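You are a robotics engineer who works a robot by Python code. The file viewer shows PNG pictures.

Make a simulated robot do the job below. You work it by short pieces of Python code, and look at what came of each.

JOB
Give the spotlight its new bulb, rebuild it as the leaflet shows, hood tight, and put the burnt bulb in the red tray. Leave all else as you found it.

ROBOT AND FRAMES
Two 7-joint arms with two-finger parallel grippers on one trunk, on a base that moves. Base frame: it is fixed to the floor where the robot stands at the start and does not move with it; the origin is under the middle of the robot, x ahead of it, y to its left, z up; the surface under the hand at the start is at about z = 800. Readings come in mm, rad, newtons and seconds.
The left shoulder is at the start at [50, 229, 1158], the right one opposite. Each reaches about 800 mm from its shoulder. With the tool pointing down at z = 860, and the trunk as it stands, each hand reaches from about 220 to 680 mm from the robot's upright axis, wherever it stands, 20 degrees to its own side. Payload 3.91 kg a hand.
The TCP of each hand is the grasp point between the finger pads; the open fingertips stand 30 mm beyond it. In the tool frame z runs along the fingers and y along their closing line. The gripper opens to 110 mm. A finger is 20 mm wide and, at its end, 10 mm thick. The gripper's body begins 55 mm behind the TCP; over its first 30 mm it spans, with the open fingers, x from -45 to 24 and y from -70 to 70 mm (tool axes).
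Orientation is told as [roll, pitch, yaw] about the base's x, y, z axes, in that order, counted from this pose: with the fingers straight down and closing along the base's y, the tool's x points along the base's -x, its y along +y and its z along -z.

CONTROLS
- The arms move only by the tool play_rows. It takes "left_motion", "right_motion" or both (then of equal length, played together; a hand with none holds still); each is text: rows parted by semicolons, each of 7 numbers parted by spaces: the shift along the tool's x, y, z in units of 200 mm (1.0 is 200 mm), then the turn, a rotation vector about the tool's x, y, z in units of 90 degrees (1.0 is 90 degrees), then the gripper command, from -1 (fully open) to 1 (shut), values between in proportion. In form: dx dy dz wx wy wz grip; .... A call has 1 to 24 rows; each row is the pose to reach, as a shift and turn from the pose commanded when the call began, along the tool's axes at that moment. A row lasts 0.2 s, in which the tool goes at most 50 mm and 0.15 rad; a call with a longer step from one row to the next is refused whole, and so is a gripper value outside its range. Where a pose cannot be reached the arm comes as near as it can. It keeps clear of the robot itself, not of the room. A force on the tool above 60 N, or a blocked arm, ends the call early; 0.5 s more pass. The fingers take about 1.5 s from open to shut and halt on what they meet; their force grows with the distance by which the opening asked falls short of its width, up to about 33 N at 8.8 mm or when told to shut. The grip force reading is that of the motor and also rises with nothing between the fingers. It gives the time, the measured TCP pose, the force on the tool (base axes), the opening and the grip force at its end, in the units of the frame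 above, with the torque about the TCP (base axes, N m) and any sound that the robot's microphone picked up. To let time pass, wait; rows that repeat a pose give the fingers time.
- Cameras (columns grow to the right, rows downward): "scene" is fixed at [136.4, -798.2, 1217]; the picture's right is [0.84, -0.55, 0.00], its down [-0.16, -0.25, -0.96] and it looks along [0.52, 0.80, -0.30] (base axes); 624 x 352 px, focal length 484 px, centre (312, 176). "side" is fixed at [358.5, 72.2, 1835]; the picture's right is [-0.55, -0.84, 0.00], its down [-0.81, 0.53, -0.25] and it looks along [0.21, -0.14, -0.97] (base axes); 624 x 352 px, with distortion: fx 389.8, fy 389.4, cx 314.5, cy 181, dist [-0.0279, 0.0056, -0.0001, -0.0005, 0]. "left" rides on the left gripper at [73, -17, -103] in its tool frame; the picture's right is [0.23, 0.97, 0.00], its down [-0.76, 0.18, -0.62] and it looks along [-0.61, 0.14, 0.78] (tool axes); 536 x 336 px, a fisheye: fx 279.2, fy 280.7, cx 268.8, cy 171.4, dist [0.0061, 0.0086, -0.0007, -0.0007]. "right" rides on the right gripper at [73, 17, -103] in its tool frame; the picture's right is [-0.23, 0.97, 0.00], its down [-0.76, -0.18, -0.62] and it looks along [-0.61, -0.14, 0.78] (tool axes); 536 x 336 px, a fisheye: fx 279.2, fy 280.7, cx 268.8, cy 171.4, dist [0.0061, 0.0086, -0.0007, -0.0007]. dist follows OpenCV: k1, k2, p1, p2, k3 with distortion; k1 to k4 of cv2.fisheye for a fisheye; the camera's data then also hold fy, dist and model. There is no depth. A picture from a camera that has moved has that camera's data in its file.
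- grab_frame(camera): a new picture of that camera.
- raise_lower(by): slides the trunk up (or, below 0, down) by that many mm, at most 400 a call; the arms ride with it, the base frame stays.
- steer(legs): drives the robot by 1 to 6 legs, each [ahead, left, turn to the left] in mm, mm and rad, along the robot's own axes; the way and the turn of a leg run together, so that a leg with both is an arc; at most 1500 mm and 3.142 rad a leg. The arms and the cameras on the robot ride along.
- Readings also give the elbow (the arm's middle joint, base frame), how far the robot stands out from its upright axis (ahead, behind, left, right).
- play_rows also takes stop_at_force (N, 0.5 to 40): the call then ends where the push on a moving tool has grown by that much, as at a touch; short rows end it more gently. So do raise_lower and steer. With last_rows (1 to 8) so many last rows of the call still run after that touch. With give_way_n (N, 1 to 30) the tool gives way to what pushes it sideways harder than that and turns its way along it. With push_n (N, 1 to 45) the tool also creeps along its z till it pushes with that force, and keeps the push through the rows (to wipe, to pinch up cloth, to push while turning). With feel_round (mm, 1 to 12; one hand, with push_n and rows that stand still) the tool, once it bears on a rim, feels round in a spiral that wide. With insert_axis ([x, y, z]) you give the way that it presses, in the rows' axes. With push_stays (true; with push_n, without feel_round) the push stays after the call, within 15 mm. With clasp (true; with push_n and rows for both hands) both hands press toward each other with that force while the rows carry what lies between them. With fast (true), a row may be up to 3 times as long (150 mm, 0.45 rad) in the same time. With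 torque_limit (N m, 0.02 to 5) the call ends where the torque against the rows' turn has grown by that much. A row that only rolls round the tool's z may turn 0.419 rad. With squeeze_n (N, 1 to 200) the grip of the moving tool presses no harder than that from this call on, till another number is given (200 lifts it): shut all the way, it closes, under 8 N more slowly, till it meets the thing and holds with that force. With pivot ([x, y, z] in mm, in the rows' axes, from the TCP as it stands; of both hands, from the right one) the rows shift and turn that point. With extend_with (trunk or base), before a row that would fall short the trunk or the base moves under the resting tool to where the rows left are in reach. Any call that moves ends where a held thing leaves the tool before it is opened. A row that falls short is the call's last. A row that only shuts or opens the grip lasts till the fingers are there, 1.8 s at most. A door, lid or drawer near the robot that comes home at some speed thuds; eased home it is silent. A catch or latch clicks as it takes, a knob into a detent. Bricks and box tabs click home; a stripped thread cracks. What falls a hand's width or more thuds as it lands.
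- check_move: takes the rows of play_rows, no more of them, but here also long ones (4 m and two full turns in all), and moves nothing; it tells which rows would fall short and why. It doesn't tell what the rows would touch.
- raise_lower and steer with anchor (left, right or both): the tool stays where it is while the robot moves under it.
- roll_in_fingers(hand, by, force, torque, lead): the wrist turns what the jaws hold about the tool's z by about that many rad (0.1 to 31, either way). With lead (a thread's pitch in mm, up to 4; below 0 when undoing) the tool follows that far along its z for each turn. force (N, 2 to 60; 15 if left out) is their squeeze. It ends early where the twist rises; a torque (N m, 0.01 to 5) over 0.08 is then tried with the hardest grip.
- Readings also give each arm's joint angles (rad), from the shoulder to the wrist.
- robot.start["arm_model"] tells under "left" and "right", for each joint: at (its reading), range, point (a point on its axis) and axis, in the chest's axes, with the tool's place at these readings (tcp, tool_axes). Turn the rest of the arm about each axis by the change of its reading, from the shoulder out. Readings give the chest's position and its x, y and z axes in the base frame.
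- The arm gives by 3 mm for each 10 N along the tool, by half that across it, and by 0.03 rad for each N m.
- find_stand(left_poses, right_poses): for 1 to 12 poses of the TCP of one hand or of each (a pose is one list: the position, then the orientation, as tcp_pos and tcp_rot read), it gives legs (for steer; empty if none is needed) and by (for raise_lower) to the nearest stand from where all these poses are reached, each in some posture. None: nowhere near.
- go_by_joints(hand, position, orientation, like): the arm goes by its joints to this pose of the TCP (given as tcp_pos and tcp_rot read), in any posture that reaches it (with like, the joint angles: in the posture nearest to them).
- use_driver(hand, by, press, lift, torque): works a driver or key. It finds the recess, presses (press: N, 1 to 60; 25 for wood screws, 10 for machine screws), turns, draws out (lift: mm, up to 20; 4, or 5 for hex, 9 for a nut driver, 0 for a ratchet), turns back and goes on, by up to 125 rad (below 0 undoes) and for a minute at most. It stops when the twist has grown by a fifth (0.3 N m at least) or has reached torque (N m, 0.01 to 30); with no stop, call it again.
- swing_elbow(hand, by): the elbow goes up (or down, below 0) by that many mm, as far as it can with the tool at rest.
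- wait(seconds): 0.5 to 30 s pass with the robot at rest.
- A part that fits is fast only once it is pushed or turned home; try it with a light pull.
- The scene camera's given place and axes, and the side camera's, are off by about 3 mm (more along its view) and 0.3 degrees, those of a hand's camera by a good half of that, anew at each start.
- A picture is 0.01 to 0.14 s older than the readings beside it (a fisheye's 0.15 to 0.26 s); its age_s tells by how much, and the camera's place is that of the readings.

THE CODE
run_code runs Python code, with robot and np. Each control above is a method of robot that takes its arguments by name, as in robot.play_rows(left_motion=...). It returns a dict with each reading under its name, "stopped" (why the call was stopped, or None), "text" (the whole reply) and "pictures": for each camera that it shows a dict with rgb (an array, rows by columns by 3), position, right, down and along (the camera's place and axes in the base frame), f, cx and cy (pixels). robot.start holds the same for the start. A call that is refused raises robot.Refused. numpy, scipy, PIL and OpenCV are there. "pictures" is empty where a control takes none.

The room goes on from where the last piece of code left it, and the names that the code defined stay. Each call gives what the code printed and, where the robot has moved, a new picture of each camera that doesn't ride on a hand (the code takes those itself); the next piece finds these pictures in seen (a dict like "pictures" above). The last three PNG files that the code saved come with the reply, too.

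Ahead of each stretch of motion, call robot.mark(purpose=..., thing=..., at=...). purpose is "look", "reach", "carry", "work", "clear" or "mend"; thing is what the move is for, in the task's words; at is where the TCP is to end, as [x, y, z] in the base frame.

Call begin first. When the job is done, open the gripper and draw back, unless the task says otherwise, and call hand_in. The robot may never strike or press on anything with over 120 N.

Request:
begin()

```text
The code runs in /workdir/runs/start0.
time: 0.0
left_tcp_pos: [470.1, 256.0, 1055.0]
left_tcp_rot: [0.0, 0.001, 0.002]
left_ft_force: [0.2, 0.3, -0.2]
left_ft_torque: [-0.01, 0.0, -0.04]
left_gripper_width: 110.1
left_grip_force: 0.2
left_joint angles: [1.66, 0.897, -1.415, 1.712, -1.482, 1.785, -2.311]
left_elbow: [258.1, 459.0, 1179.4]
right_tcp_pos: [393.5, -138.3, 1149.3]
right_tcp_rot: [0.001, 0.0, -0.002]
right_ft_force: [-0.1, -0.3, -0.3]
right_ft_torque: [0.04, 0.0, -0.02]
right_gripper_width: 109.7
right_grip_force: 0.0
right_joint angles: [1.78, 0.634, -1.227, 1.848, -1.258, 1.962, -1.831]
right_elbow: [302.2, -397.2, 1217.6]
trunk travel left (down, up): [-378.0, 125.0]
robot x, y, heading: [0.5, -1.3, -0.002]
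stands out: [518.0, 295.0, 525.0, 464.0]
chest position: [-0.1, 0.5, 1158.0]
chest axes: [[1.0, 0.0, 0.0], [0.0, 1.0, 0.0], [0.0, 0.0, 1.0]]
at 0 s; pictures: scene, side
```

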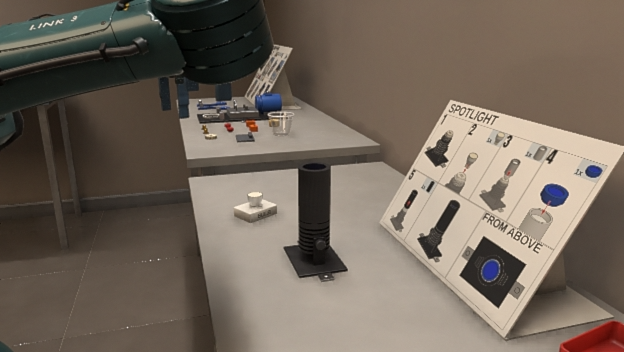

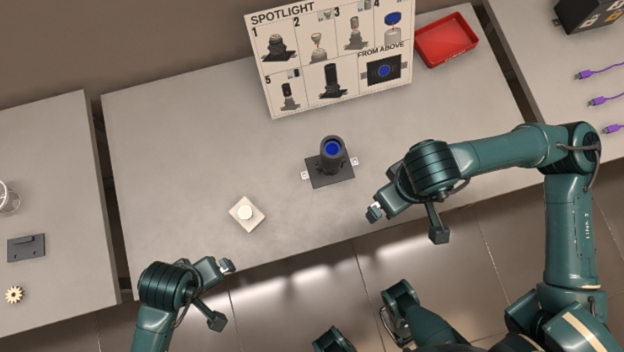

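```python
from PIL import Image
import cv2
print(robot.start.keys())
def save(p,name,scale=2,crop=None):
    im=Image.fromarray(np.array(p['rgb']).astype(np.uint8))
    if crop: im=im.crop(crop)
    im=im.resize((int(im.width*scale),int(im.height*scale)),Image.BICUBIC); im.save(name)
P={}
for c in ['scene','side','left','right']:
    r=robot.grab_frame(camera=c)
    P[c]=r['pictures'][c]
    print(c,{k:v for k,v in P[c].items() if k!='rgb'})
save(P['scene'],'leaf.png',4.5,(370,90,624,345))
save(P['left'],'left.png',2)
save(P['right'],'right.png',2)
print(robot.start['arm_model'])
```

```text
dict_keys(['stopped', 'text', 'time', 'left_tcp_pos', 'left_tcp_rot', 'left_ft_force', 'left_ft_torque', 'left_gripper_width', 'left_grip_force', 'left_joint angles', 'left_elbow', 'right_tcp_pos', 'right_tcp_rot', 'right_ft_force', 'right_ft_torque', 'right_gripper_width', 'right_grip_force', 'right_joint angles', 'right_elbow', 'trunk travel left (down, up)', 'robot x, y, heading', 'stands out', 'chest position', 'chest axes', 'pictures', 'arm_model'])
scene {'position': array([ 136.4, -798.2, 1217. ]), 'right': array([ 0.8358, -0.549 ,  0.    ]), 'down': array([-0.1624, -0.2472, -0.9553]), 'along': array([ 0.5244,  0.7984, -0.2958]), 'f': 483.6, 'cx': 312.0, 'cy': 176.0, 'age_s': 0.045}
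side {'position': array([ 358.5,   72.2, 1835. ]), 'right': array([-0.548 , -0.8365,  0.    ]), 'down': array([-0.8105,  0.531 , -0.2474]), 'along': array([ 0.2069, -0.1355, -0.9689]), 'f': 389.8, 'cx': 314.5, 'cy': 181.0, 'fy': 389.4, 'dist': array([-0.0279,  0.0056, -0.0001, -0.0005,  0.    ]), 'model': 'radial', 'age_s': 0.046}
left {'position': array([ 397.1,  239.4, 1158.8]), 'right': array([-2.281e-01,  9.737e-01, -1.000e-04]), 'down': array([0.7621, 0.1786, 0.6222]), 'along': array([ 0.6059,  0.1419, -0.7828]), 'f': 279.2, 'cx': 268.8, 'cy': 171.4, 'fy': 280.7, 'dist': array([ 0.0061,  0.0086, -0.0007, -0.0007]), 'model': 'fisheye', 'age_s': 0.177}
right {'position': array([ 323. , -119.1, 1251.4]), 'right': array([0.2287, 0.9735, 0.0023]), 'down': array([ 0.7602, -0.18  ,  0.6243]), 'along': array([ 0.6082, -0.1411, -0.7811]), 'f': 279.2, 'cx': 268.8, 'cy': 171.4, 'fy': 280.7, 'dist': array([ 0.0061,  0.0086, -0.0007, -0.0007]), 'model': 'fisheye', 'age_s': 0.196}
{'left': {'at': [1.65963, 0.89675, -1.41511, 1.71182, -1.48231, 1.78512, -2.31116], 'range': [[-1.15192, 2.96706], [-0.40143, 2.56563], [-2.56563, 2.56563], [0.03491, 2.51327], [-2.86234, 2.86234], [-2.00713, 2.00713], [-3.00197, 3.00197]], 'point': [[50.0, 164.6, 0.0], [50.0, 229.0, 0.0], [107.8, 301.7, 5.2], [257.8, 458.9, 21.6], [335.6, 403.5, 43.8], [470.3, 256.6, 87.2], [470.3, 256.5, 32.2]], 'axis': [[0.0, -1.0, 0.0], [-0.0888, 0.0, 0.9961], [-0.6216, -0.7813, -0.0554], [0.2084, -0.0967, -0.9733], [-0.6603, 0.7202, -0.213], [0.7371, 0.6757, -0.0002], [0.0, 0.0004, 1.0]], 'slides': [False, False, False, False, False, False, False], 'tcp': [470.3, 256.5, -102.8], 'tool_axes': [[-1.0, -0.0017, 0.0], [-0.0017, 1.0, -0.0004], [0.0, -0.0004, -1.0]]}, 'right': {'at': [1.78024, 0.63268, -1.22749, 1.84883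, -1.25891, 1.96175, -1.83172], 'range': [[-1.15192, 2.96706], [-0.40143, 2.56563], [-2.56563, 2.56563], [0.03491, 2.51327], [-2.86234, 2.86234], [-2.00713, 2.00713], [-3.00197, 3.00197]], 'point': [[50.0, -164.6, 0.0], [50.0, -229.0, 0.0], [123.4, -284.0, 15.6], [304.0, -397.1, 60.9], [344.8, -318.6, 103.2], [393.8, -136.6, 181.1], [393.8, -136.5, 126.1]], 'axis': [[0.0, -1.0, 0.0], [0.2078, 0.0, -0.9782], [0.7888, -0.5913, 0.1676], [-0.3904, -0.2714, 0.8797], [0.24, 0.8925, 0.3819], [-0.9657, 0.2596, 0.0003], [-0.0001, 0.0009, -1.0]], 'slides': [False, False, False, False, False, False, False], 'tcp': [393.8, -136.4, -8.9], 'tool_axes': [[-1.0, 0.0016, 0.0001], [0.0016, 1.0, 0.0009], [-0.0001, 0.0009, -1.0]]}}
at 0 s; pictures: leaf.png, left.png, right.png
```

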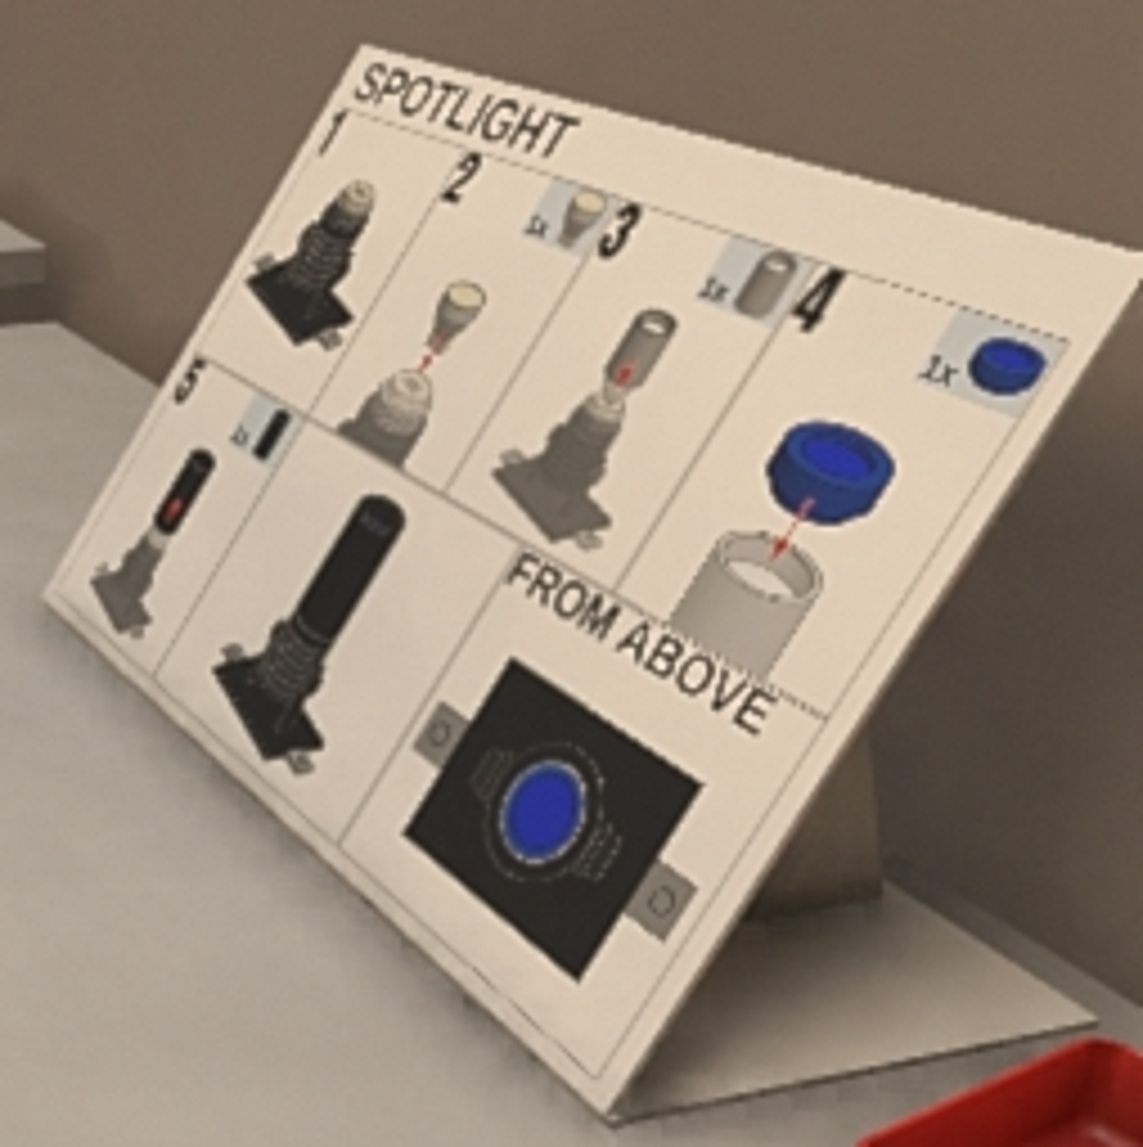

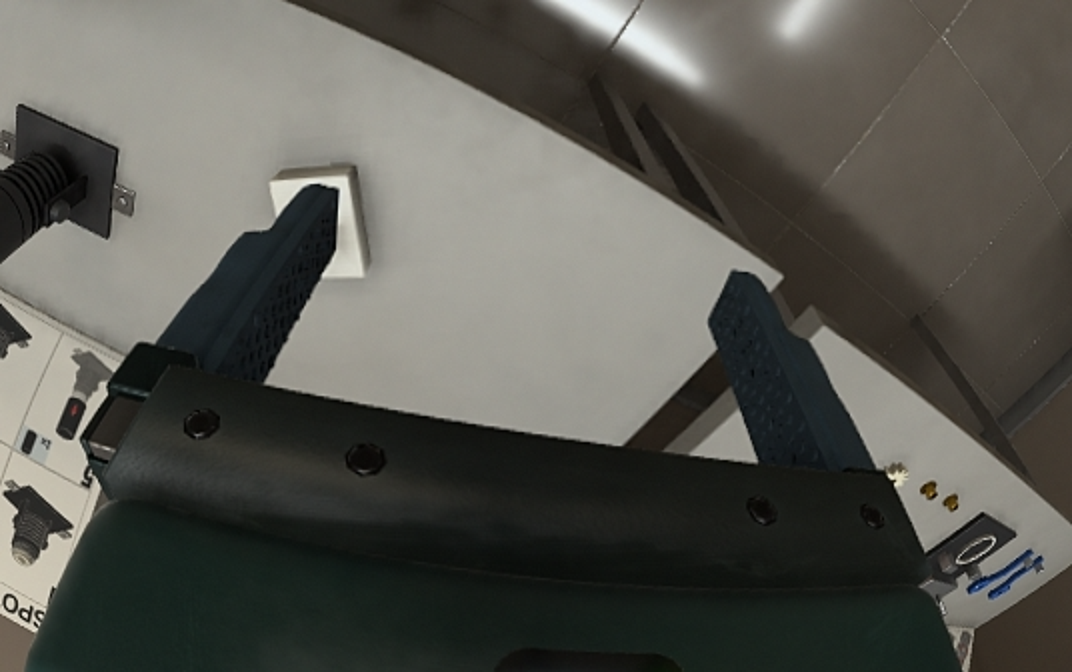

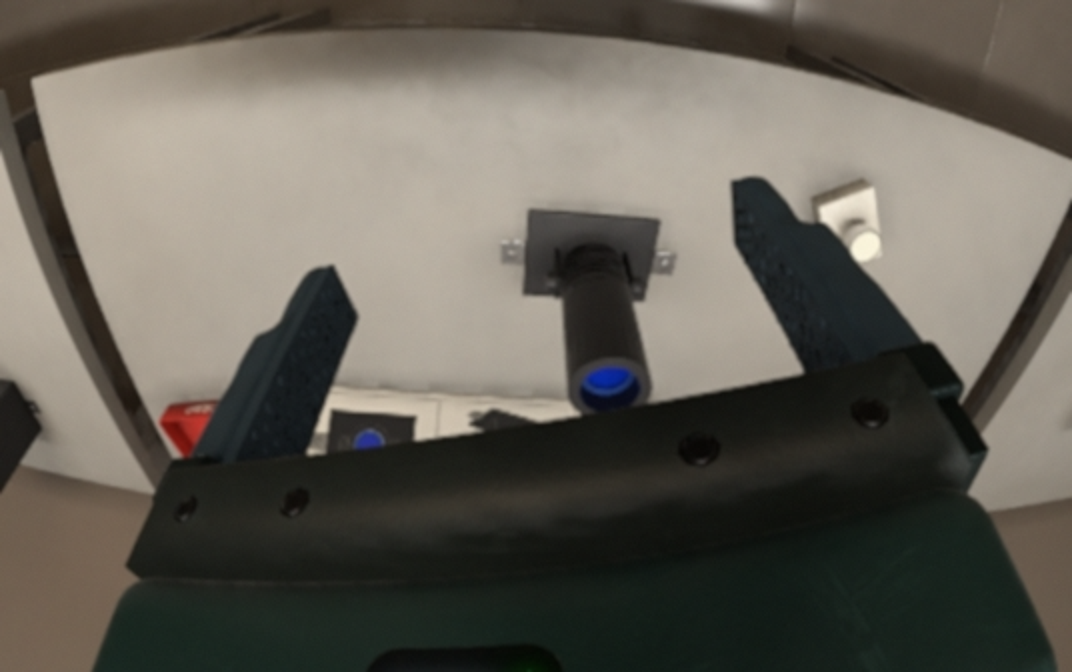

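```python
def avg(c,n=6):
    ps=[robot.grab_frame(camera=c)['pictures'][c] for i in range(n)]
    p=dict(ps[-1]); p['rgb']=np.mean([np.array(q['rgb'],float) for q in ps],0).round().astype(np.uint8); return p
A={c:avg(c) for c in ['scene','side']}
save(A['side'],'leaf2.png',6,(235,0,425,125))
save(A['scene'],'spot.png',7,(220,150,360,295))
save(A['side'],'spot2.png',7,(220,120,370,240))
```

```text
at 0 s; pictures: leaf2.png, spot.png, spot2.png
```

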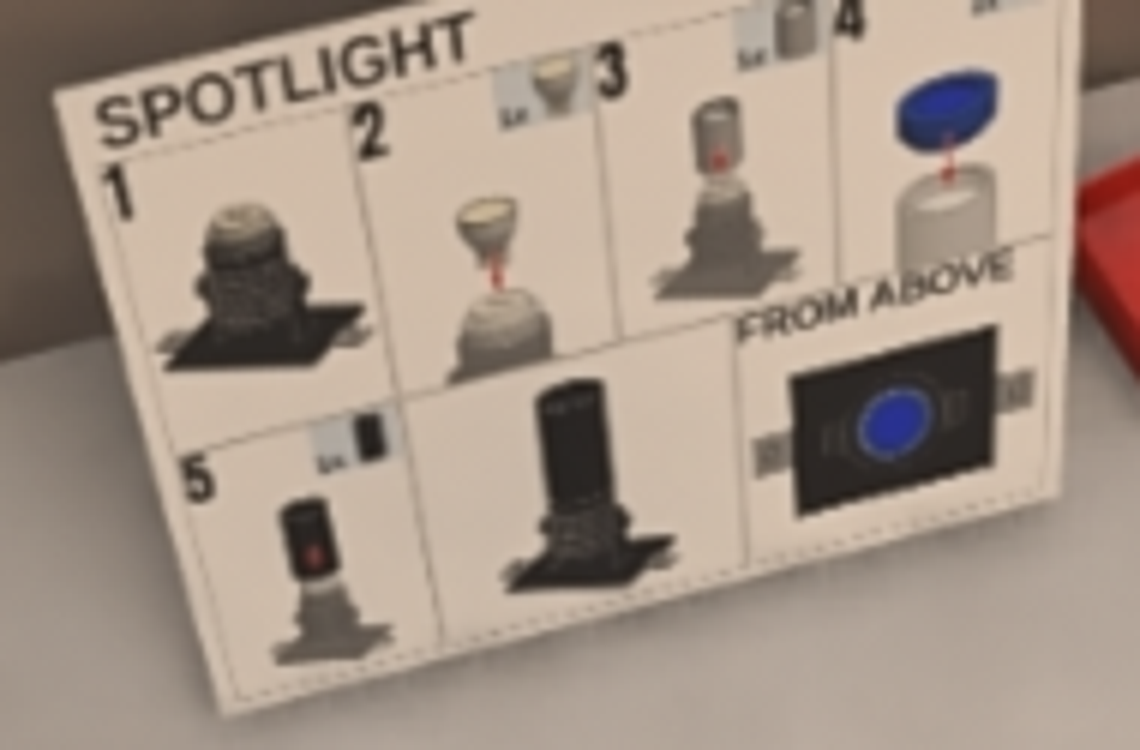

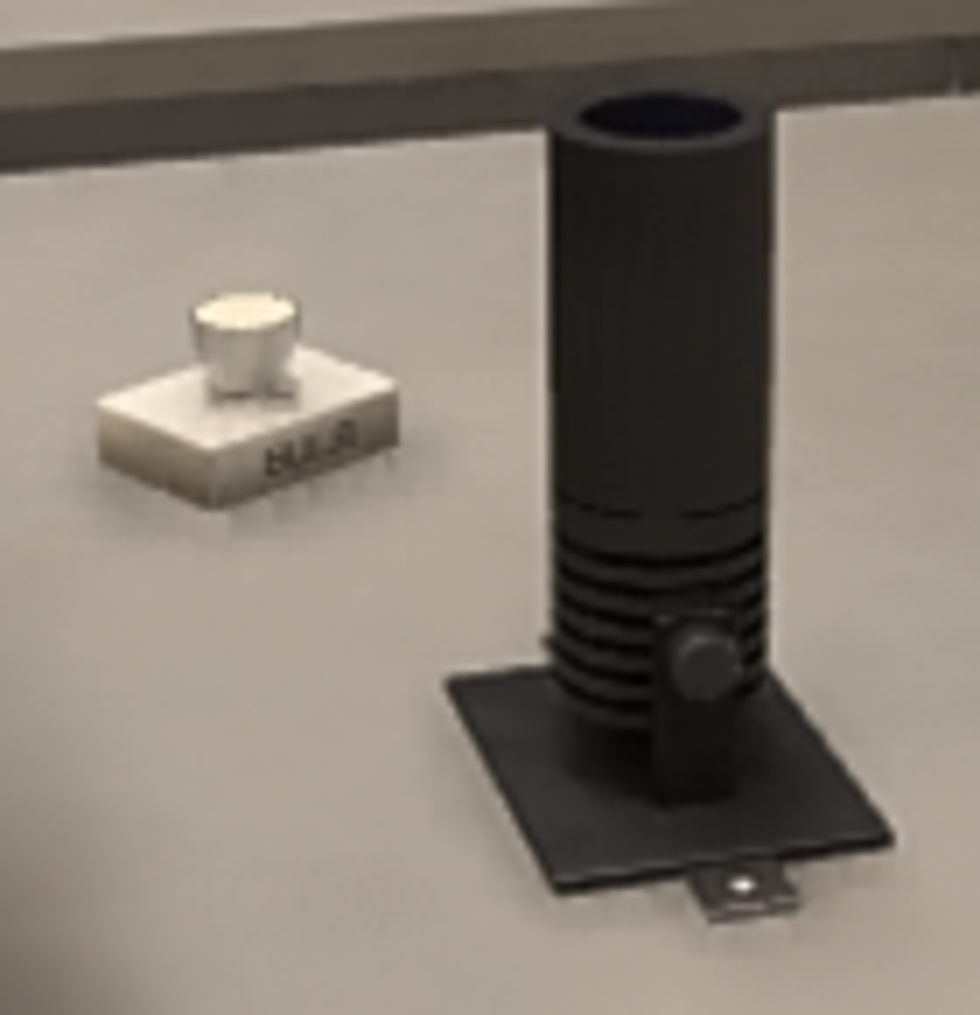

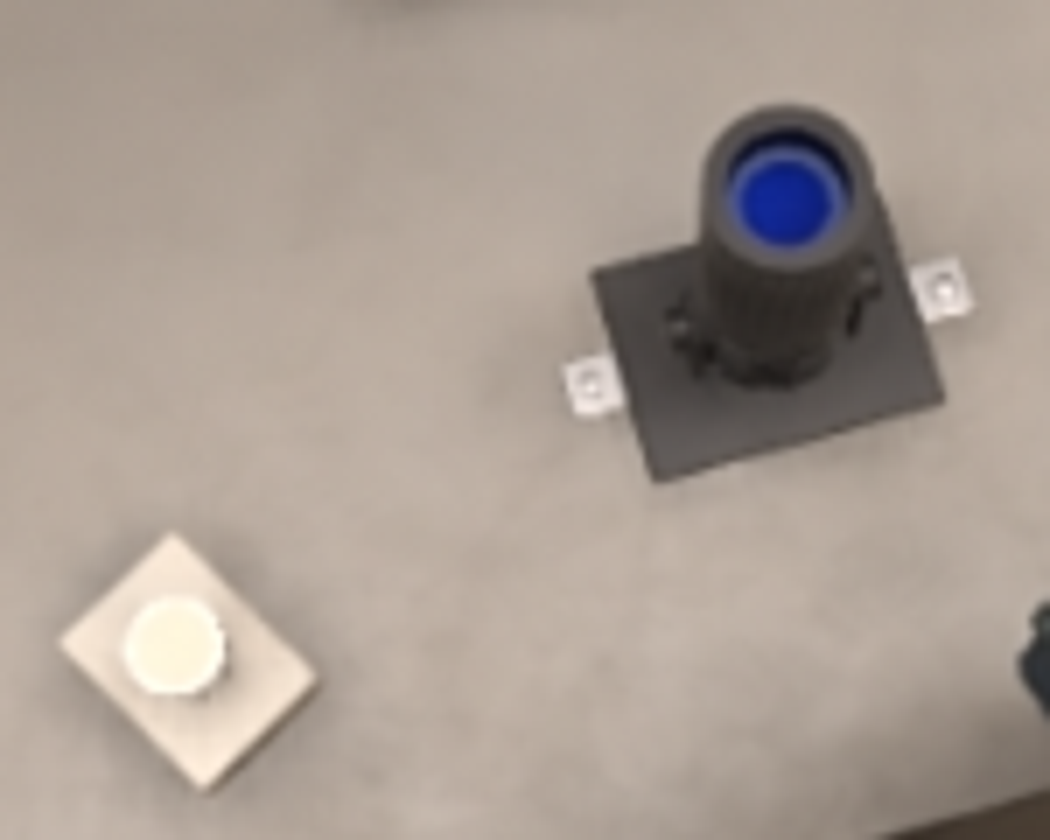

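```python
from scipy.spatial.transform import Rotation as Rot
from scipy.optimize import least_squares
np.set_printoptions(precision=2,suppress=True,linewidth=150)
def camR(p): return np.array([p['right'],p['down'],p['along']],float)
def proj(p,X):
    X=np.atleast_2d(np.array(X,float)); c=(X-p['position'])@camR(p).T
    x=c[:,0]/c[:,2]; y=c[:,1]/c[:,2]; m=p.get('model'); fy=p.get('fy',p['f'])
    if m=='fisheye':
        k=p['dist']; rr=np.hypot(c[:,0],c[:,1]); th=np.arctan2(rr,c[:,2]); td=th*(1+k[0]*th**2+k[1]*th**4+k[2]*th**6+k[3]*th**8)
        x=c[:,0]/np.maximum(rr,1e-9)*td; y=c[:,1]/np.maximum(rr,1e-9)*td
    elif m=='radial':
        k1,k2,p1,p2,k3=p['dist']; r2=x*x+y*y; s=1+k1*r2+k2*r2**2+k3*r2**3
        x,y=x*s+2*p1*x*y+p2*(r2+2*x*x), y*s+p1*(r2+2*y*y)+2*p2*x*y
    return np.stack([p['cx']+p['f']*x,p['cy']+fy*y],1)
def ray(p,u,v):
    m=p.get('model'); K=np.array([[p['f'],0,p['cx']],[0,p.get('fy',p['f']),p['cy']],[0,0,1.]])
    pt=np.array([[[u,v]]],float)
    if m=='fisheye': x,y=cv2.fisheye.undistortPoints(pt,K,np.array(p['dist'],float))[0,0]
    elif m=='radial': x,y=cv2.undistortPoints(pt,K,np.array(p['dist'],float))[0,0]
    else: x,y=(u-p['cx'])/p['f'],(v-p['cy'])/p['f']
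    d=np.array([x,y,1.])@camR(p); return np.array(p['position'],float),d/np.linalg.norm(d)
def atz(p,u,v,z):
    o,d=ray(p,u,v); return o+d*(z-o[2])/d[2]
def tri(*obs):
    M=np.zeros((3,3)); b=np.zeros(3); rs=[ray(*o) for o in obs]
    for o,d in rs:
        Q=np.eye(3)-np.outer(d,d); M+=Q; b+=Q@o
    X=np.linalg.solve(M,b); return X,[round(float(np.linalg.norm(np.cross(X-o,d))),1) for o,d in rs]
sc=lambda u,v:(A['scene'],220+u/7,150+v/7)
sd=lambda u,v:(A['side'],220+u/7,120+v/7)
rt=lambda u,v:(P['right'],u/2,v/2)
lt=lambda u,v:(P['left'],u/2,v/2)
print('hood top',tri(sc(661,117),sd(788,186),rt(609,385)),tri(sc(661,117),sd(788,186)))
print('bulb top',tri(sc(246,311),sd(174,645),rt(863,244)))
print('plate corner near-left',tri(sc(445,682),sd(656,482),rt(659,219),lt(17,104)))
print('plate corner near-right',tri(sc(557,884),sd(944,402),rt(529,210)))
print('screw R',tri(sc(742,884),sd(942,289),rt(511,251)))
print('screw L',tri(sd(592,386),rt(665,262),lt(124,201)))
print('box corners',tri(sc(98,404),sd(204,792)),tri(sc(213,448),sd(318,680)),tri(sc(398,385),sd(172,533)))
for nm,uv in [('tray',[(413,30),(459,12),(479,41),(430,68)]),('table',[(101,95),(134,300),(471,4),(538,160)]),('leaflet',[(272,119),(412,83)])]:
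    print(nm,[atz(A['side'],*q,800 if nm!='tray' else 825) for q in uv])
save(P['right'],'r.png',6,(240,80,460,215))
save(P['left'],'l.png',5,(0,40,200,330))
save(A['side'],'s.png',2)
```

```text
hood top (array([ 582.96, -127.89,  982.44]), [2.2, 3.5, 4.2]) (array([ 584.65, -125.85,  984.17]), [1.4, 1.4])
bulb top (array([593.51, 125.58, 854.  ]), [3.7, 4.1, 6.0])
plate corner near-left (array([531.7 , -78.68, 848.84]), [25.0, 33.5, 11.4, 40.3])
plate corner near-right (array([ 524.2 , -170.5 ,  809.05]), [0.8, 2.3, 2.5])
screw R (array([ 561.44, -195.95,  809.1 ]), [1.1, 3.1, 3.3])
screw L (array([607.62, -60.01, 800.59]), [1.4, 0.9, 0.7])
box corners (array([549.24, 148.92, 827.11]), [0.6, 0.6]) (array([561.75,  91.82, 828.17]), [0.4, 0.4]) (array([638.52, 109.22, 828.04]), [1.7, 1.7])
tray [array([ 802.71, -570.77,  825.  ]), array([ 777.18, -727.1 ,  825.  ]), array([ 665.73, -713.81,  825.  ]), array([ 673.88, -535.43,  825.  ])]
table [array([1140.11,  308.03,  800.  ]), array([569.35, 486.46, 800.  ]), array([ 790.08, -797.45,  800.  ]), array([ 286.71, -630.51,  800.  ])]
leaflet [array([799.29, -71.28, 800.  ]), array([ 671.38, -475.52,  800.  ])]
at 0 s; pictures: r.png, l.png, s.png
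```

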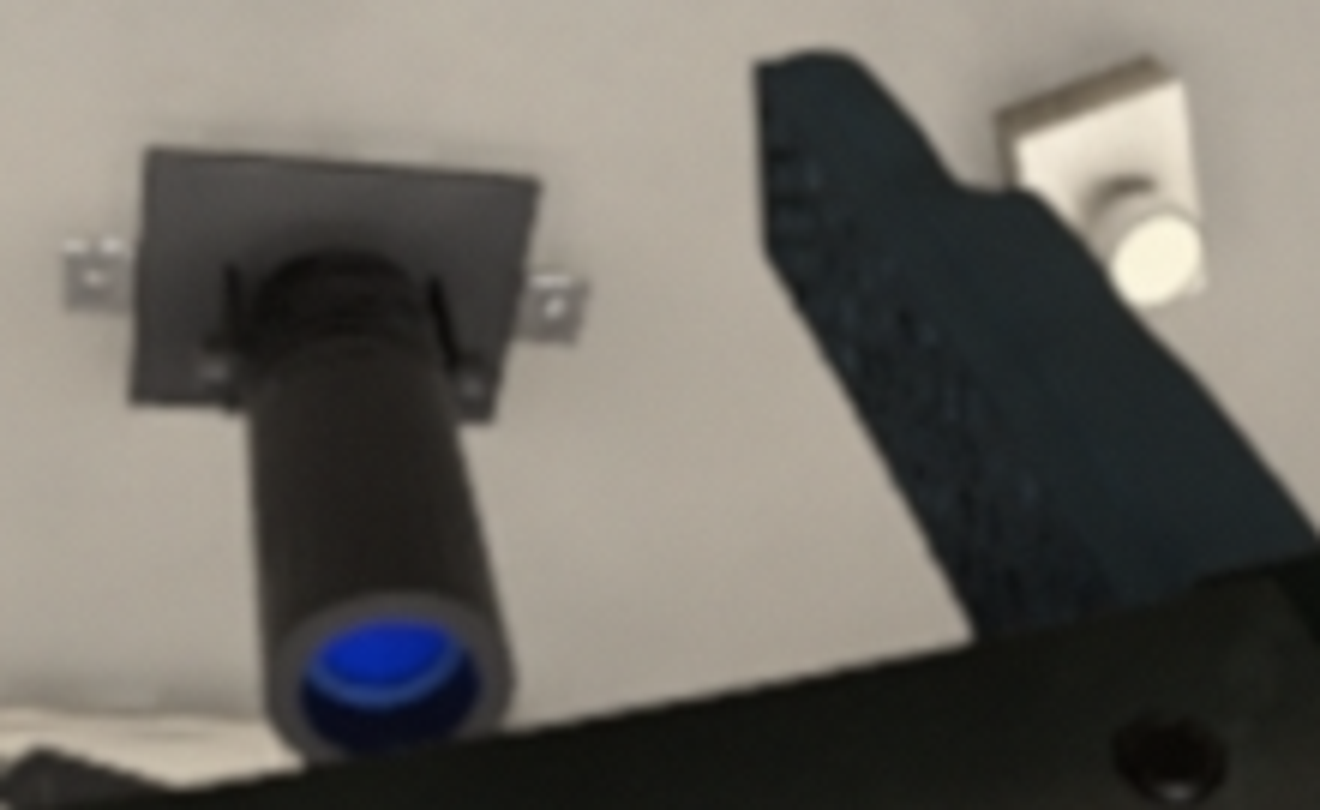

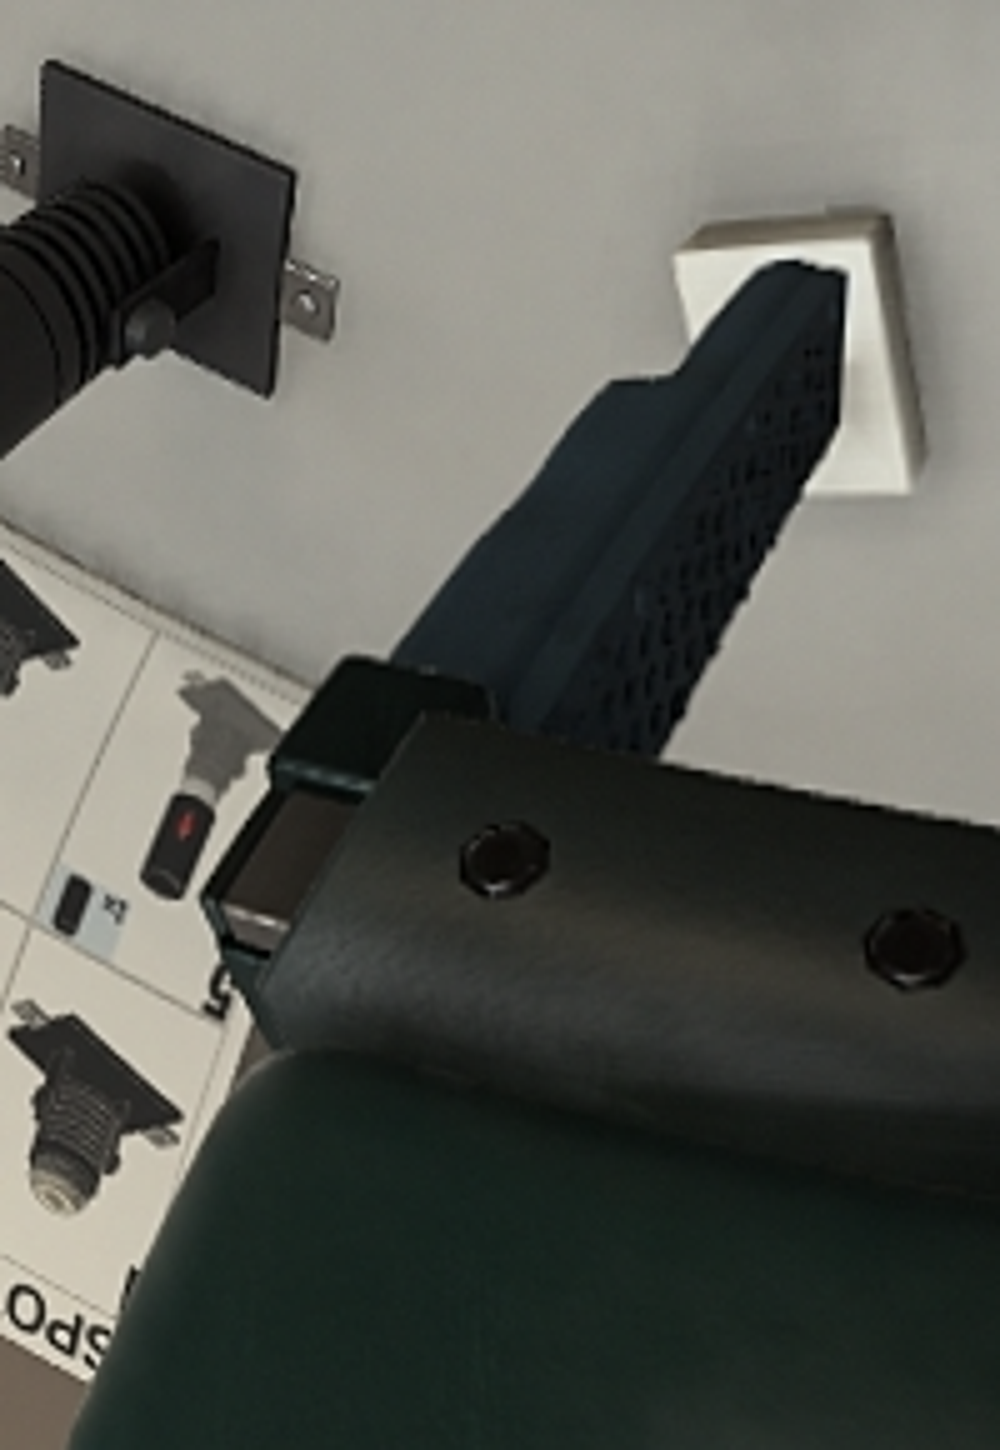

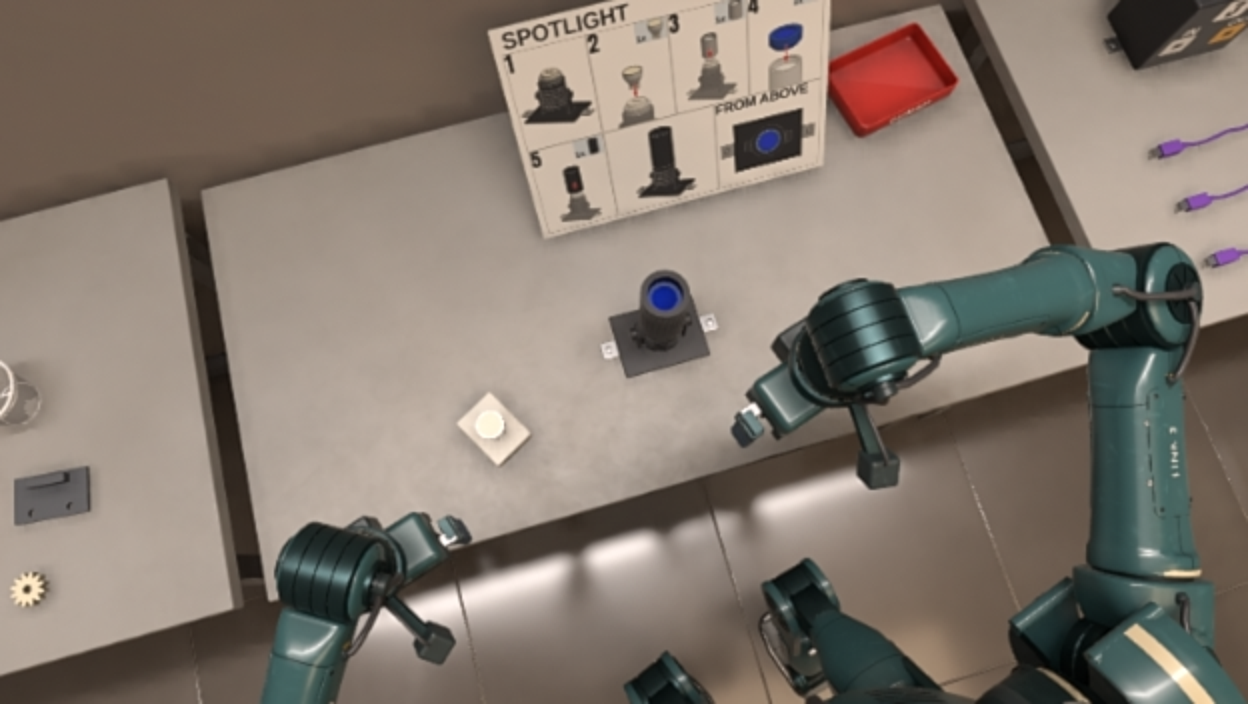

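```python
R0=np.diag([-1.,1,-1])
def Rof(rpy): return Rot.from_euler('xyz',rpy).as_matrix()@R0
AM=robot.start['arm_model']
def fk(hand,q):
    m=AM[hand]; R=np.eye(3); t=np.zeros(3); pts=[]
    for i in range(7):
        a=np.array(m['axis'][i]); a=a/np.linalg.norm(a); p=np.array(m['point'][i])
        pts.append(R@p+t)
        Ri=Rot.from_rotvec(a*(q[i]-m['at'][i])).as_matrix()
        t=R@(p-Ri@p)+t; R=R@Ri
    return R@np.array(m['tcp'])+t, R@np.array(m['tool_axes']).T, np.array(pts)
for z in [100,250]:
    print(z,atz(A['side'],400,281,z),atz(A['side'],333,327,z))
print(proj(A['side'],[[0,0,800],[150,0,800],[250,0,800],[300,-100,800],[200,-100,800]]))
L=[[584,-127,z,0,0,y] for z,y in [(965,-0.6),(1110,-0.6),(915,-0.6)]]+[[593,126,865,0,0,-0.6],[560,20,870,0,0,-0.6]]
Rr=[[584,-127,920,0,0,0.0]]
print(robot.find_stand(left_poses=L,right_poses=Rr)['text'])
print(robot.find_stand(left_poses=L,right_poses=Rr+[[720,-640,850,0,0,-0.5]])['text'])
print(robot.find_stand(right_poses=[[720,-640,850,0,0,-0.5]])['text'])
def circle(c,r,n=60):
    a=np.linspace(0,2*np.pi,n); return np.array(c,float)+np.stack([r*np.cos(a),r*np.sin(a),0*a],1)
def overlay(p,name,curves,scale=4,crop=None,gamma=1.0):
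    rgb=(255*(np.array(p['rgb'])/255.)**gamma).astype(np.uint8)
    im=Image.fromarray(rgb); crop=crop or (0,0,im.width,im.height); im=im.crop(crop)
    im=np.array(im.resize((int(im.width*scale),int(im.height*scale)),Image.BICUBIC))
    cols=[(0,255,0),(255,0,0),(0,255,255),(255,255,0),(255,0,255)]
    for i,c in enumerate(curves):
        uv=(proj(p,c)-np.array(crop[:2]))*scale
        for u in uv: cv2.circle(im,(int(round(u[0])),int(round(u[1]))),1,cols[i%5],-1)
    Image.fromarray(im).save(name)
c0=atz(*sc(661,117),983.5); print(c0)
overlay(A['scene'],'o1.png',[circle(c0,28),circle(c0,20),circle([c0[0],c0[1],882],28)],8,(270,150,360,295),0.55)
# rectify the leaflet
def rect(p,quad,name,W=1500,H=1050):
    M=cv2.getPerspectiveTransform(np.float32(quad),np.float32([[0,0],[W,0],[W,H],[0,H]]))
    Image.fromarray(cv2.warpPerspective(np.array(p['rgb']),M,(W,H),flags=cv2.INTER_CUBIC)).save(name)
rect(A['scene'],[(450,99.5),(628,146),(505,339),(379,223)],'leafr.png')
```

```text
100 [ 152.51 -234.96  100.  ] [155.31 112.19 100.  ]
250 [ 170.32 -208.41  250.  ] [172.88 108.74 250.  ]
[[420.06 389.81]
 [384.31 335.48]
 [361.51 300.82]
 [382.03 262.24]
 [404.71 295.41]]
legs: [[150.0, -150.0, 0.0]]
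by: 0.0
legs: [[225.0, -150.0, 0.0], [0.0, 0.0, -0.262]]
by: -100.0
legs: [[150.0, -150.0, 0.0], [0.0, 0.0, 0.524]]
by: -100.0
[ 583.88 -124.61  983.5 ]
at 0 s; pictures: scene, side, o1.png, leafr.png
```

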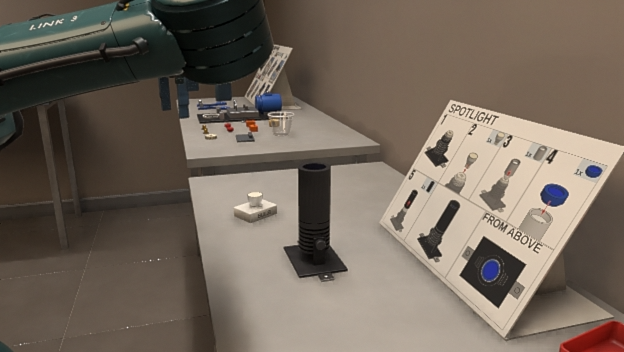

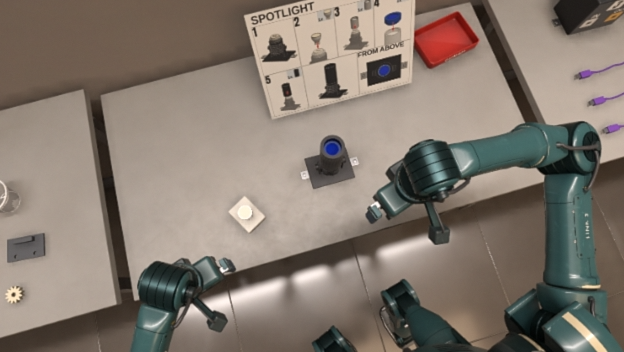

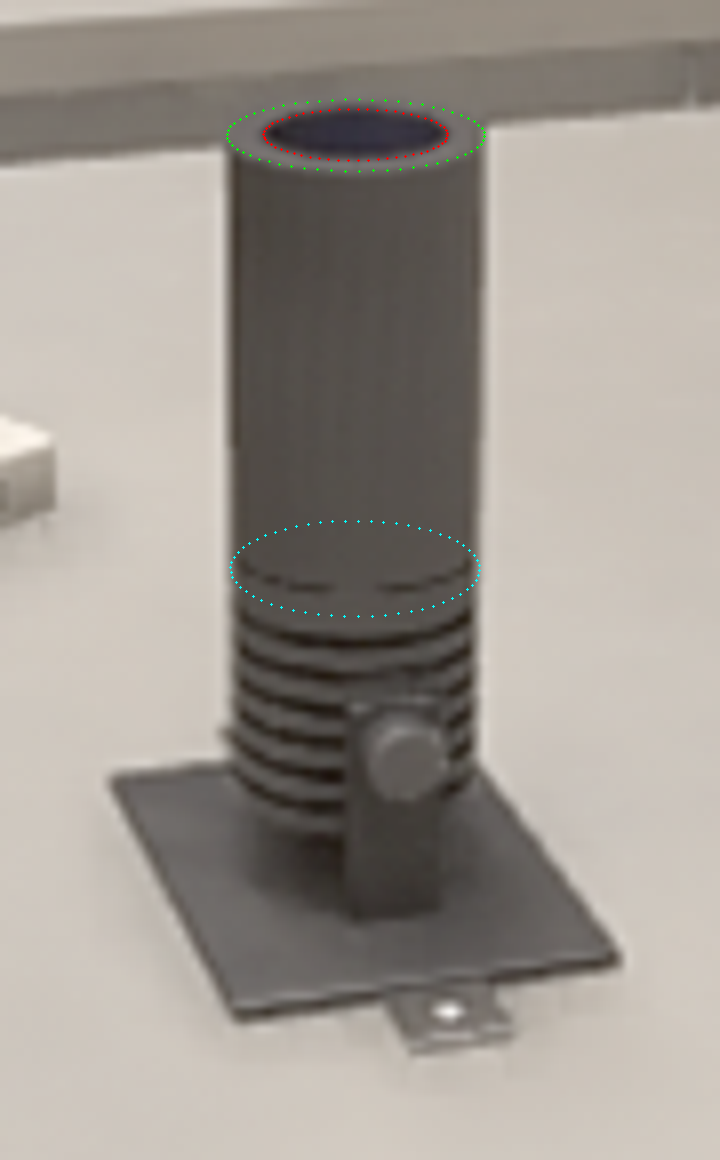

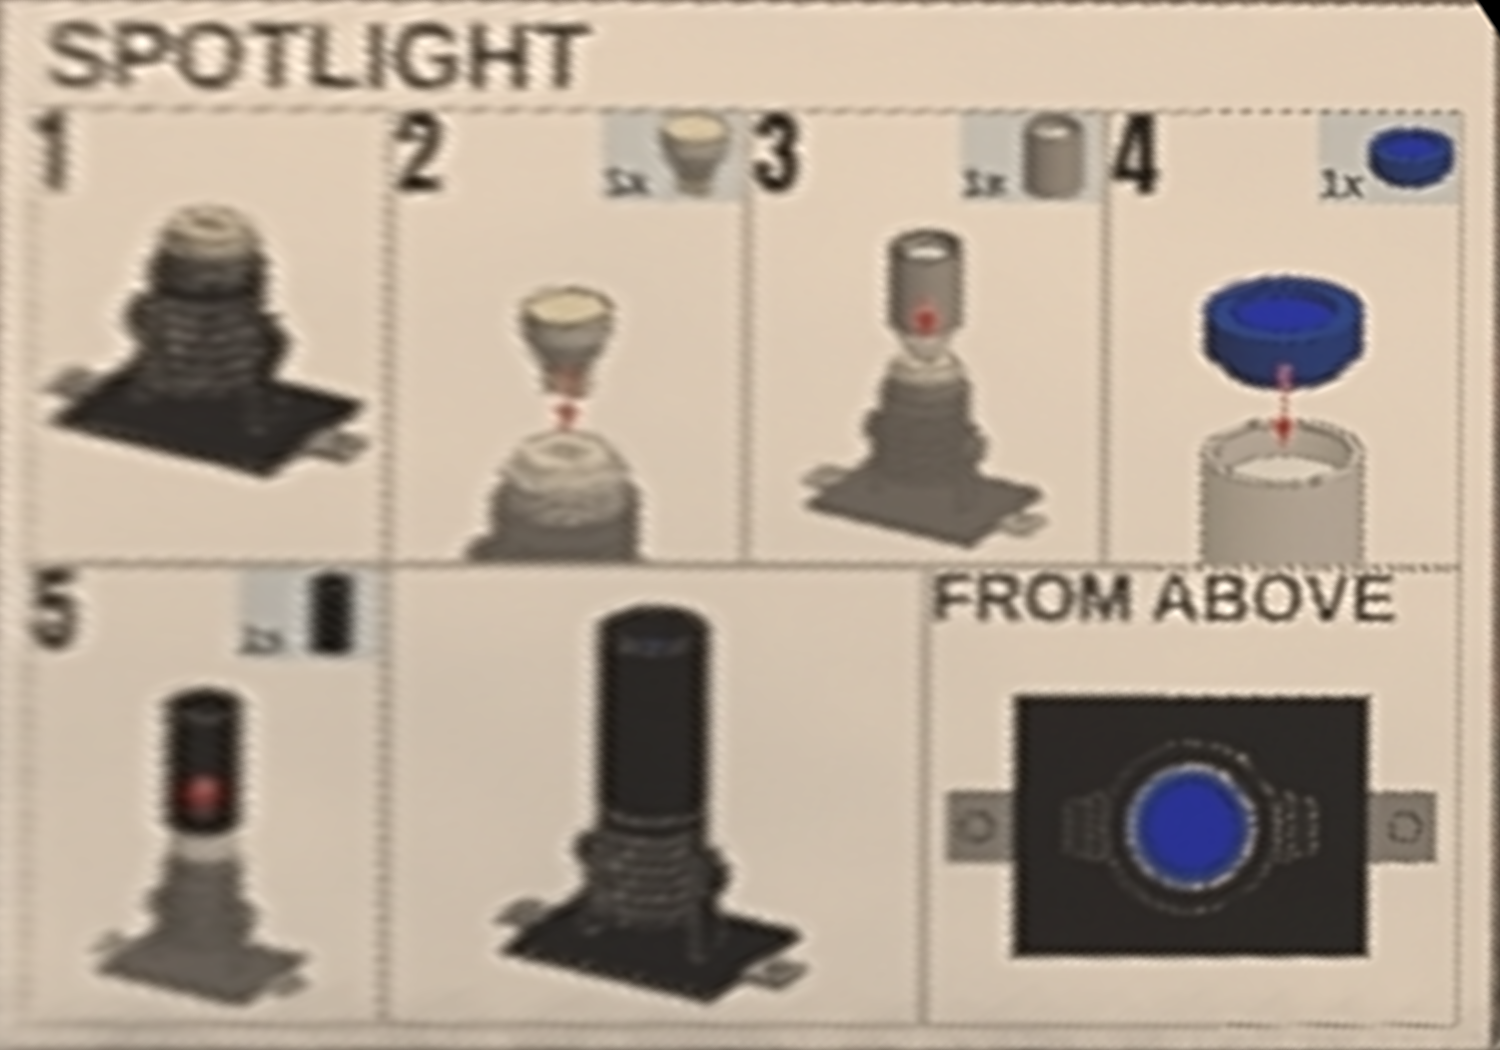

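```python
S=robot.start
def show(r,hands=('left','right')):
    global S
    S=r
    print(r['text'] if hands is None else '\n'.join(l for l in r['text'].split('\n') if not any(l.startswith(h+'_') for h in ('left','right') if h not in hands) and not l.startswith(('chest axes','stands out','trunk travel'))))
robot.mark(purpose='reach',thing='hood of the spotlight',at=[620,46,1055])
r=robot.steer(legs=[[112,-74,-0.248]]); show(r)
L1=avg('left',4); R1=avg('right',4)
cs=[circle([584,-127,983.5],28),circle([584,-127,888],28),circle([593.5,125.6,854],17)]
overlay(L1,'l.png',cs,2.4,None,0.7); overlay(R1,'r.png',cs,2.4,None,0.7)
```

```text
time: 1.6
left_tcp_pos: [618.6, 48.0, 1056.3]
left_tcp_rot: [0.0, 0.0, -0.244]
left_ft_force: [0.2, -0.2, 0.1]
left_ft_torque: [0.02, 0.02, 0.05]
left_gripper_width: 110.1
left_grip_force: 0.1
left_joint angles: [1.66, 0.897, -1.415, 1.712, -1.482, 1.785, -2.311]
left_elbow: [461.5, 297.9, 1179.4]
right_tcp_pos: [448.2, -313.9, 1149.3]
right_tcp_rot: [0.003, 0.001, -0.248]
right_ft_force: [-0.3, 0.1, 0.0]
right_ft_torque: [0.01, 0.0, -0.03]
right_gripper_width: 109.7
right_grip_force: 0.1
right_joint angles: [1.78, 0.634, -1.227, 1.848, -1.258, 1.962, -1.831]
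right_elbow: [296.2, -545.6, 1220.0]
robot x, y, heading: [97.6, -83.1, -0.242]
chest position: [98.2, -86.4, 1158.3]
at 2 s; pictures: scene, side, l.png, r.png
```

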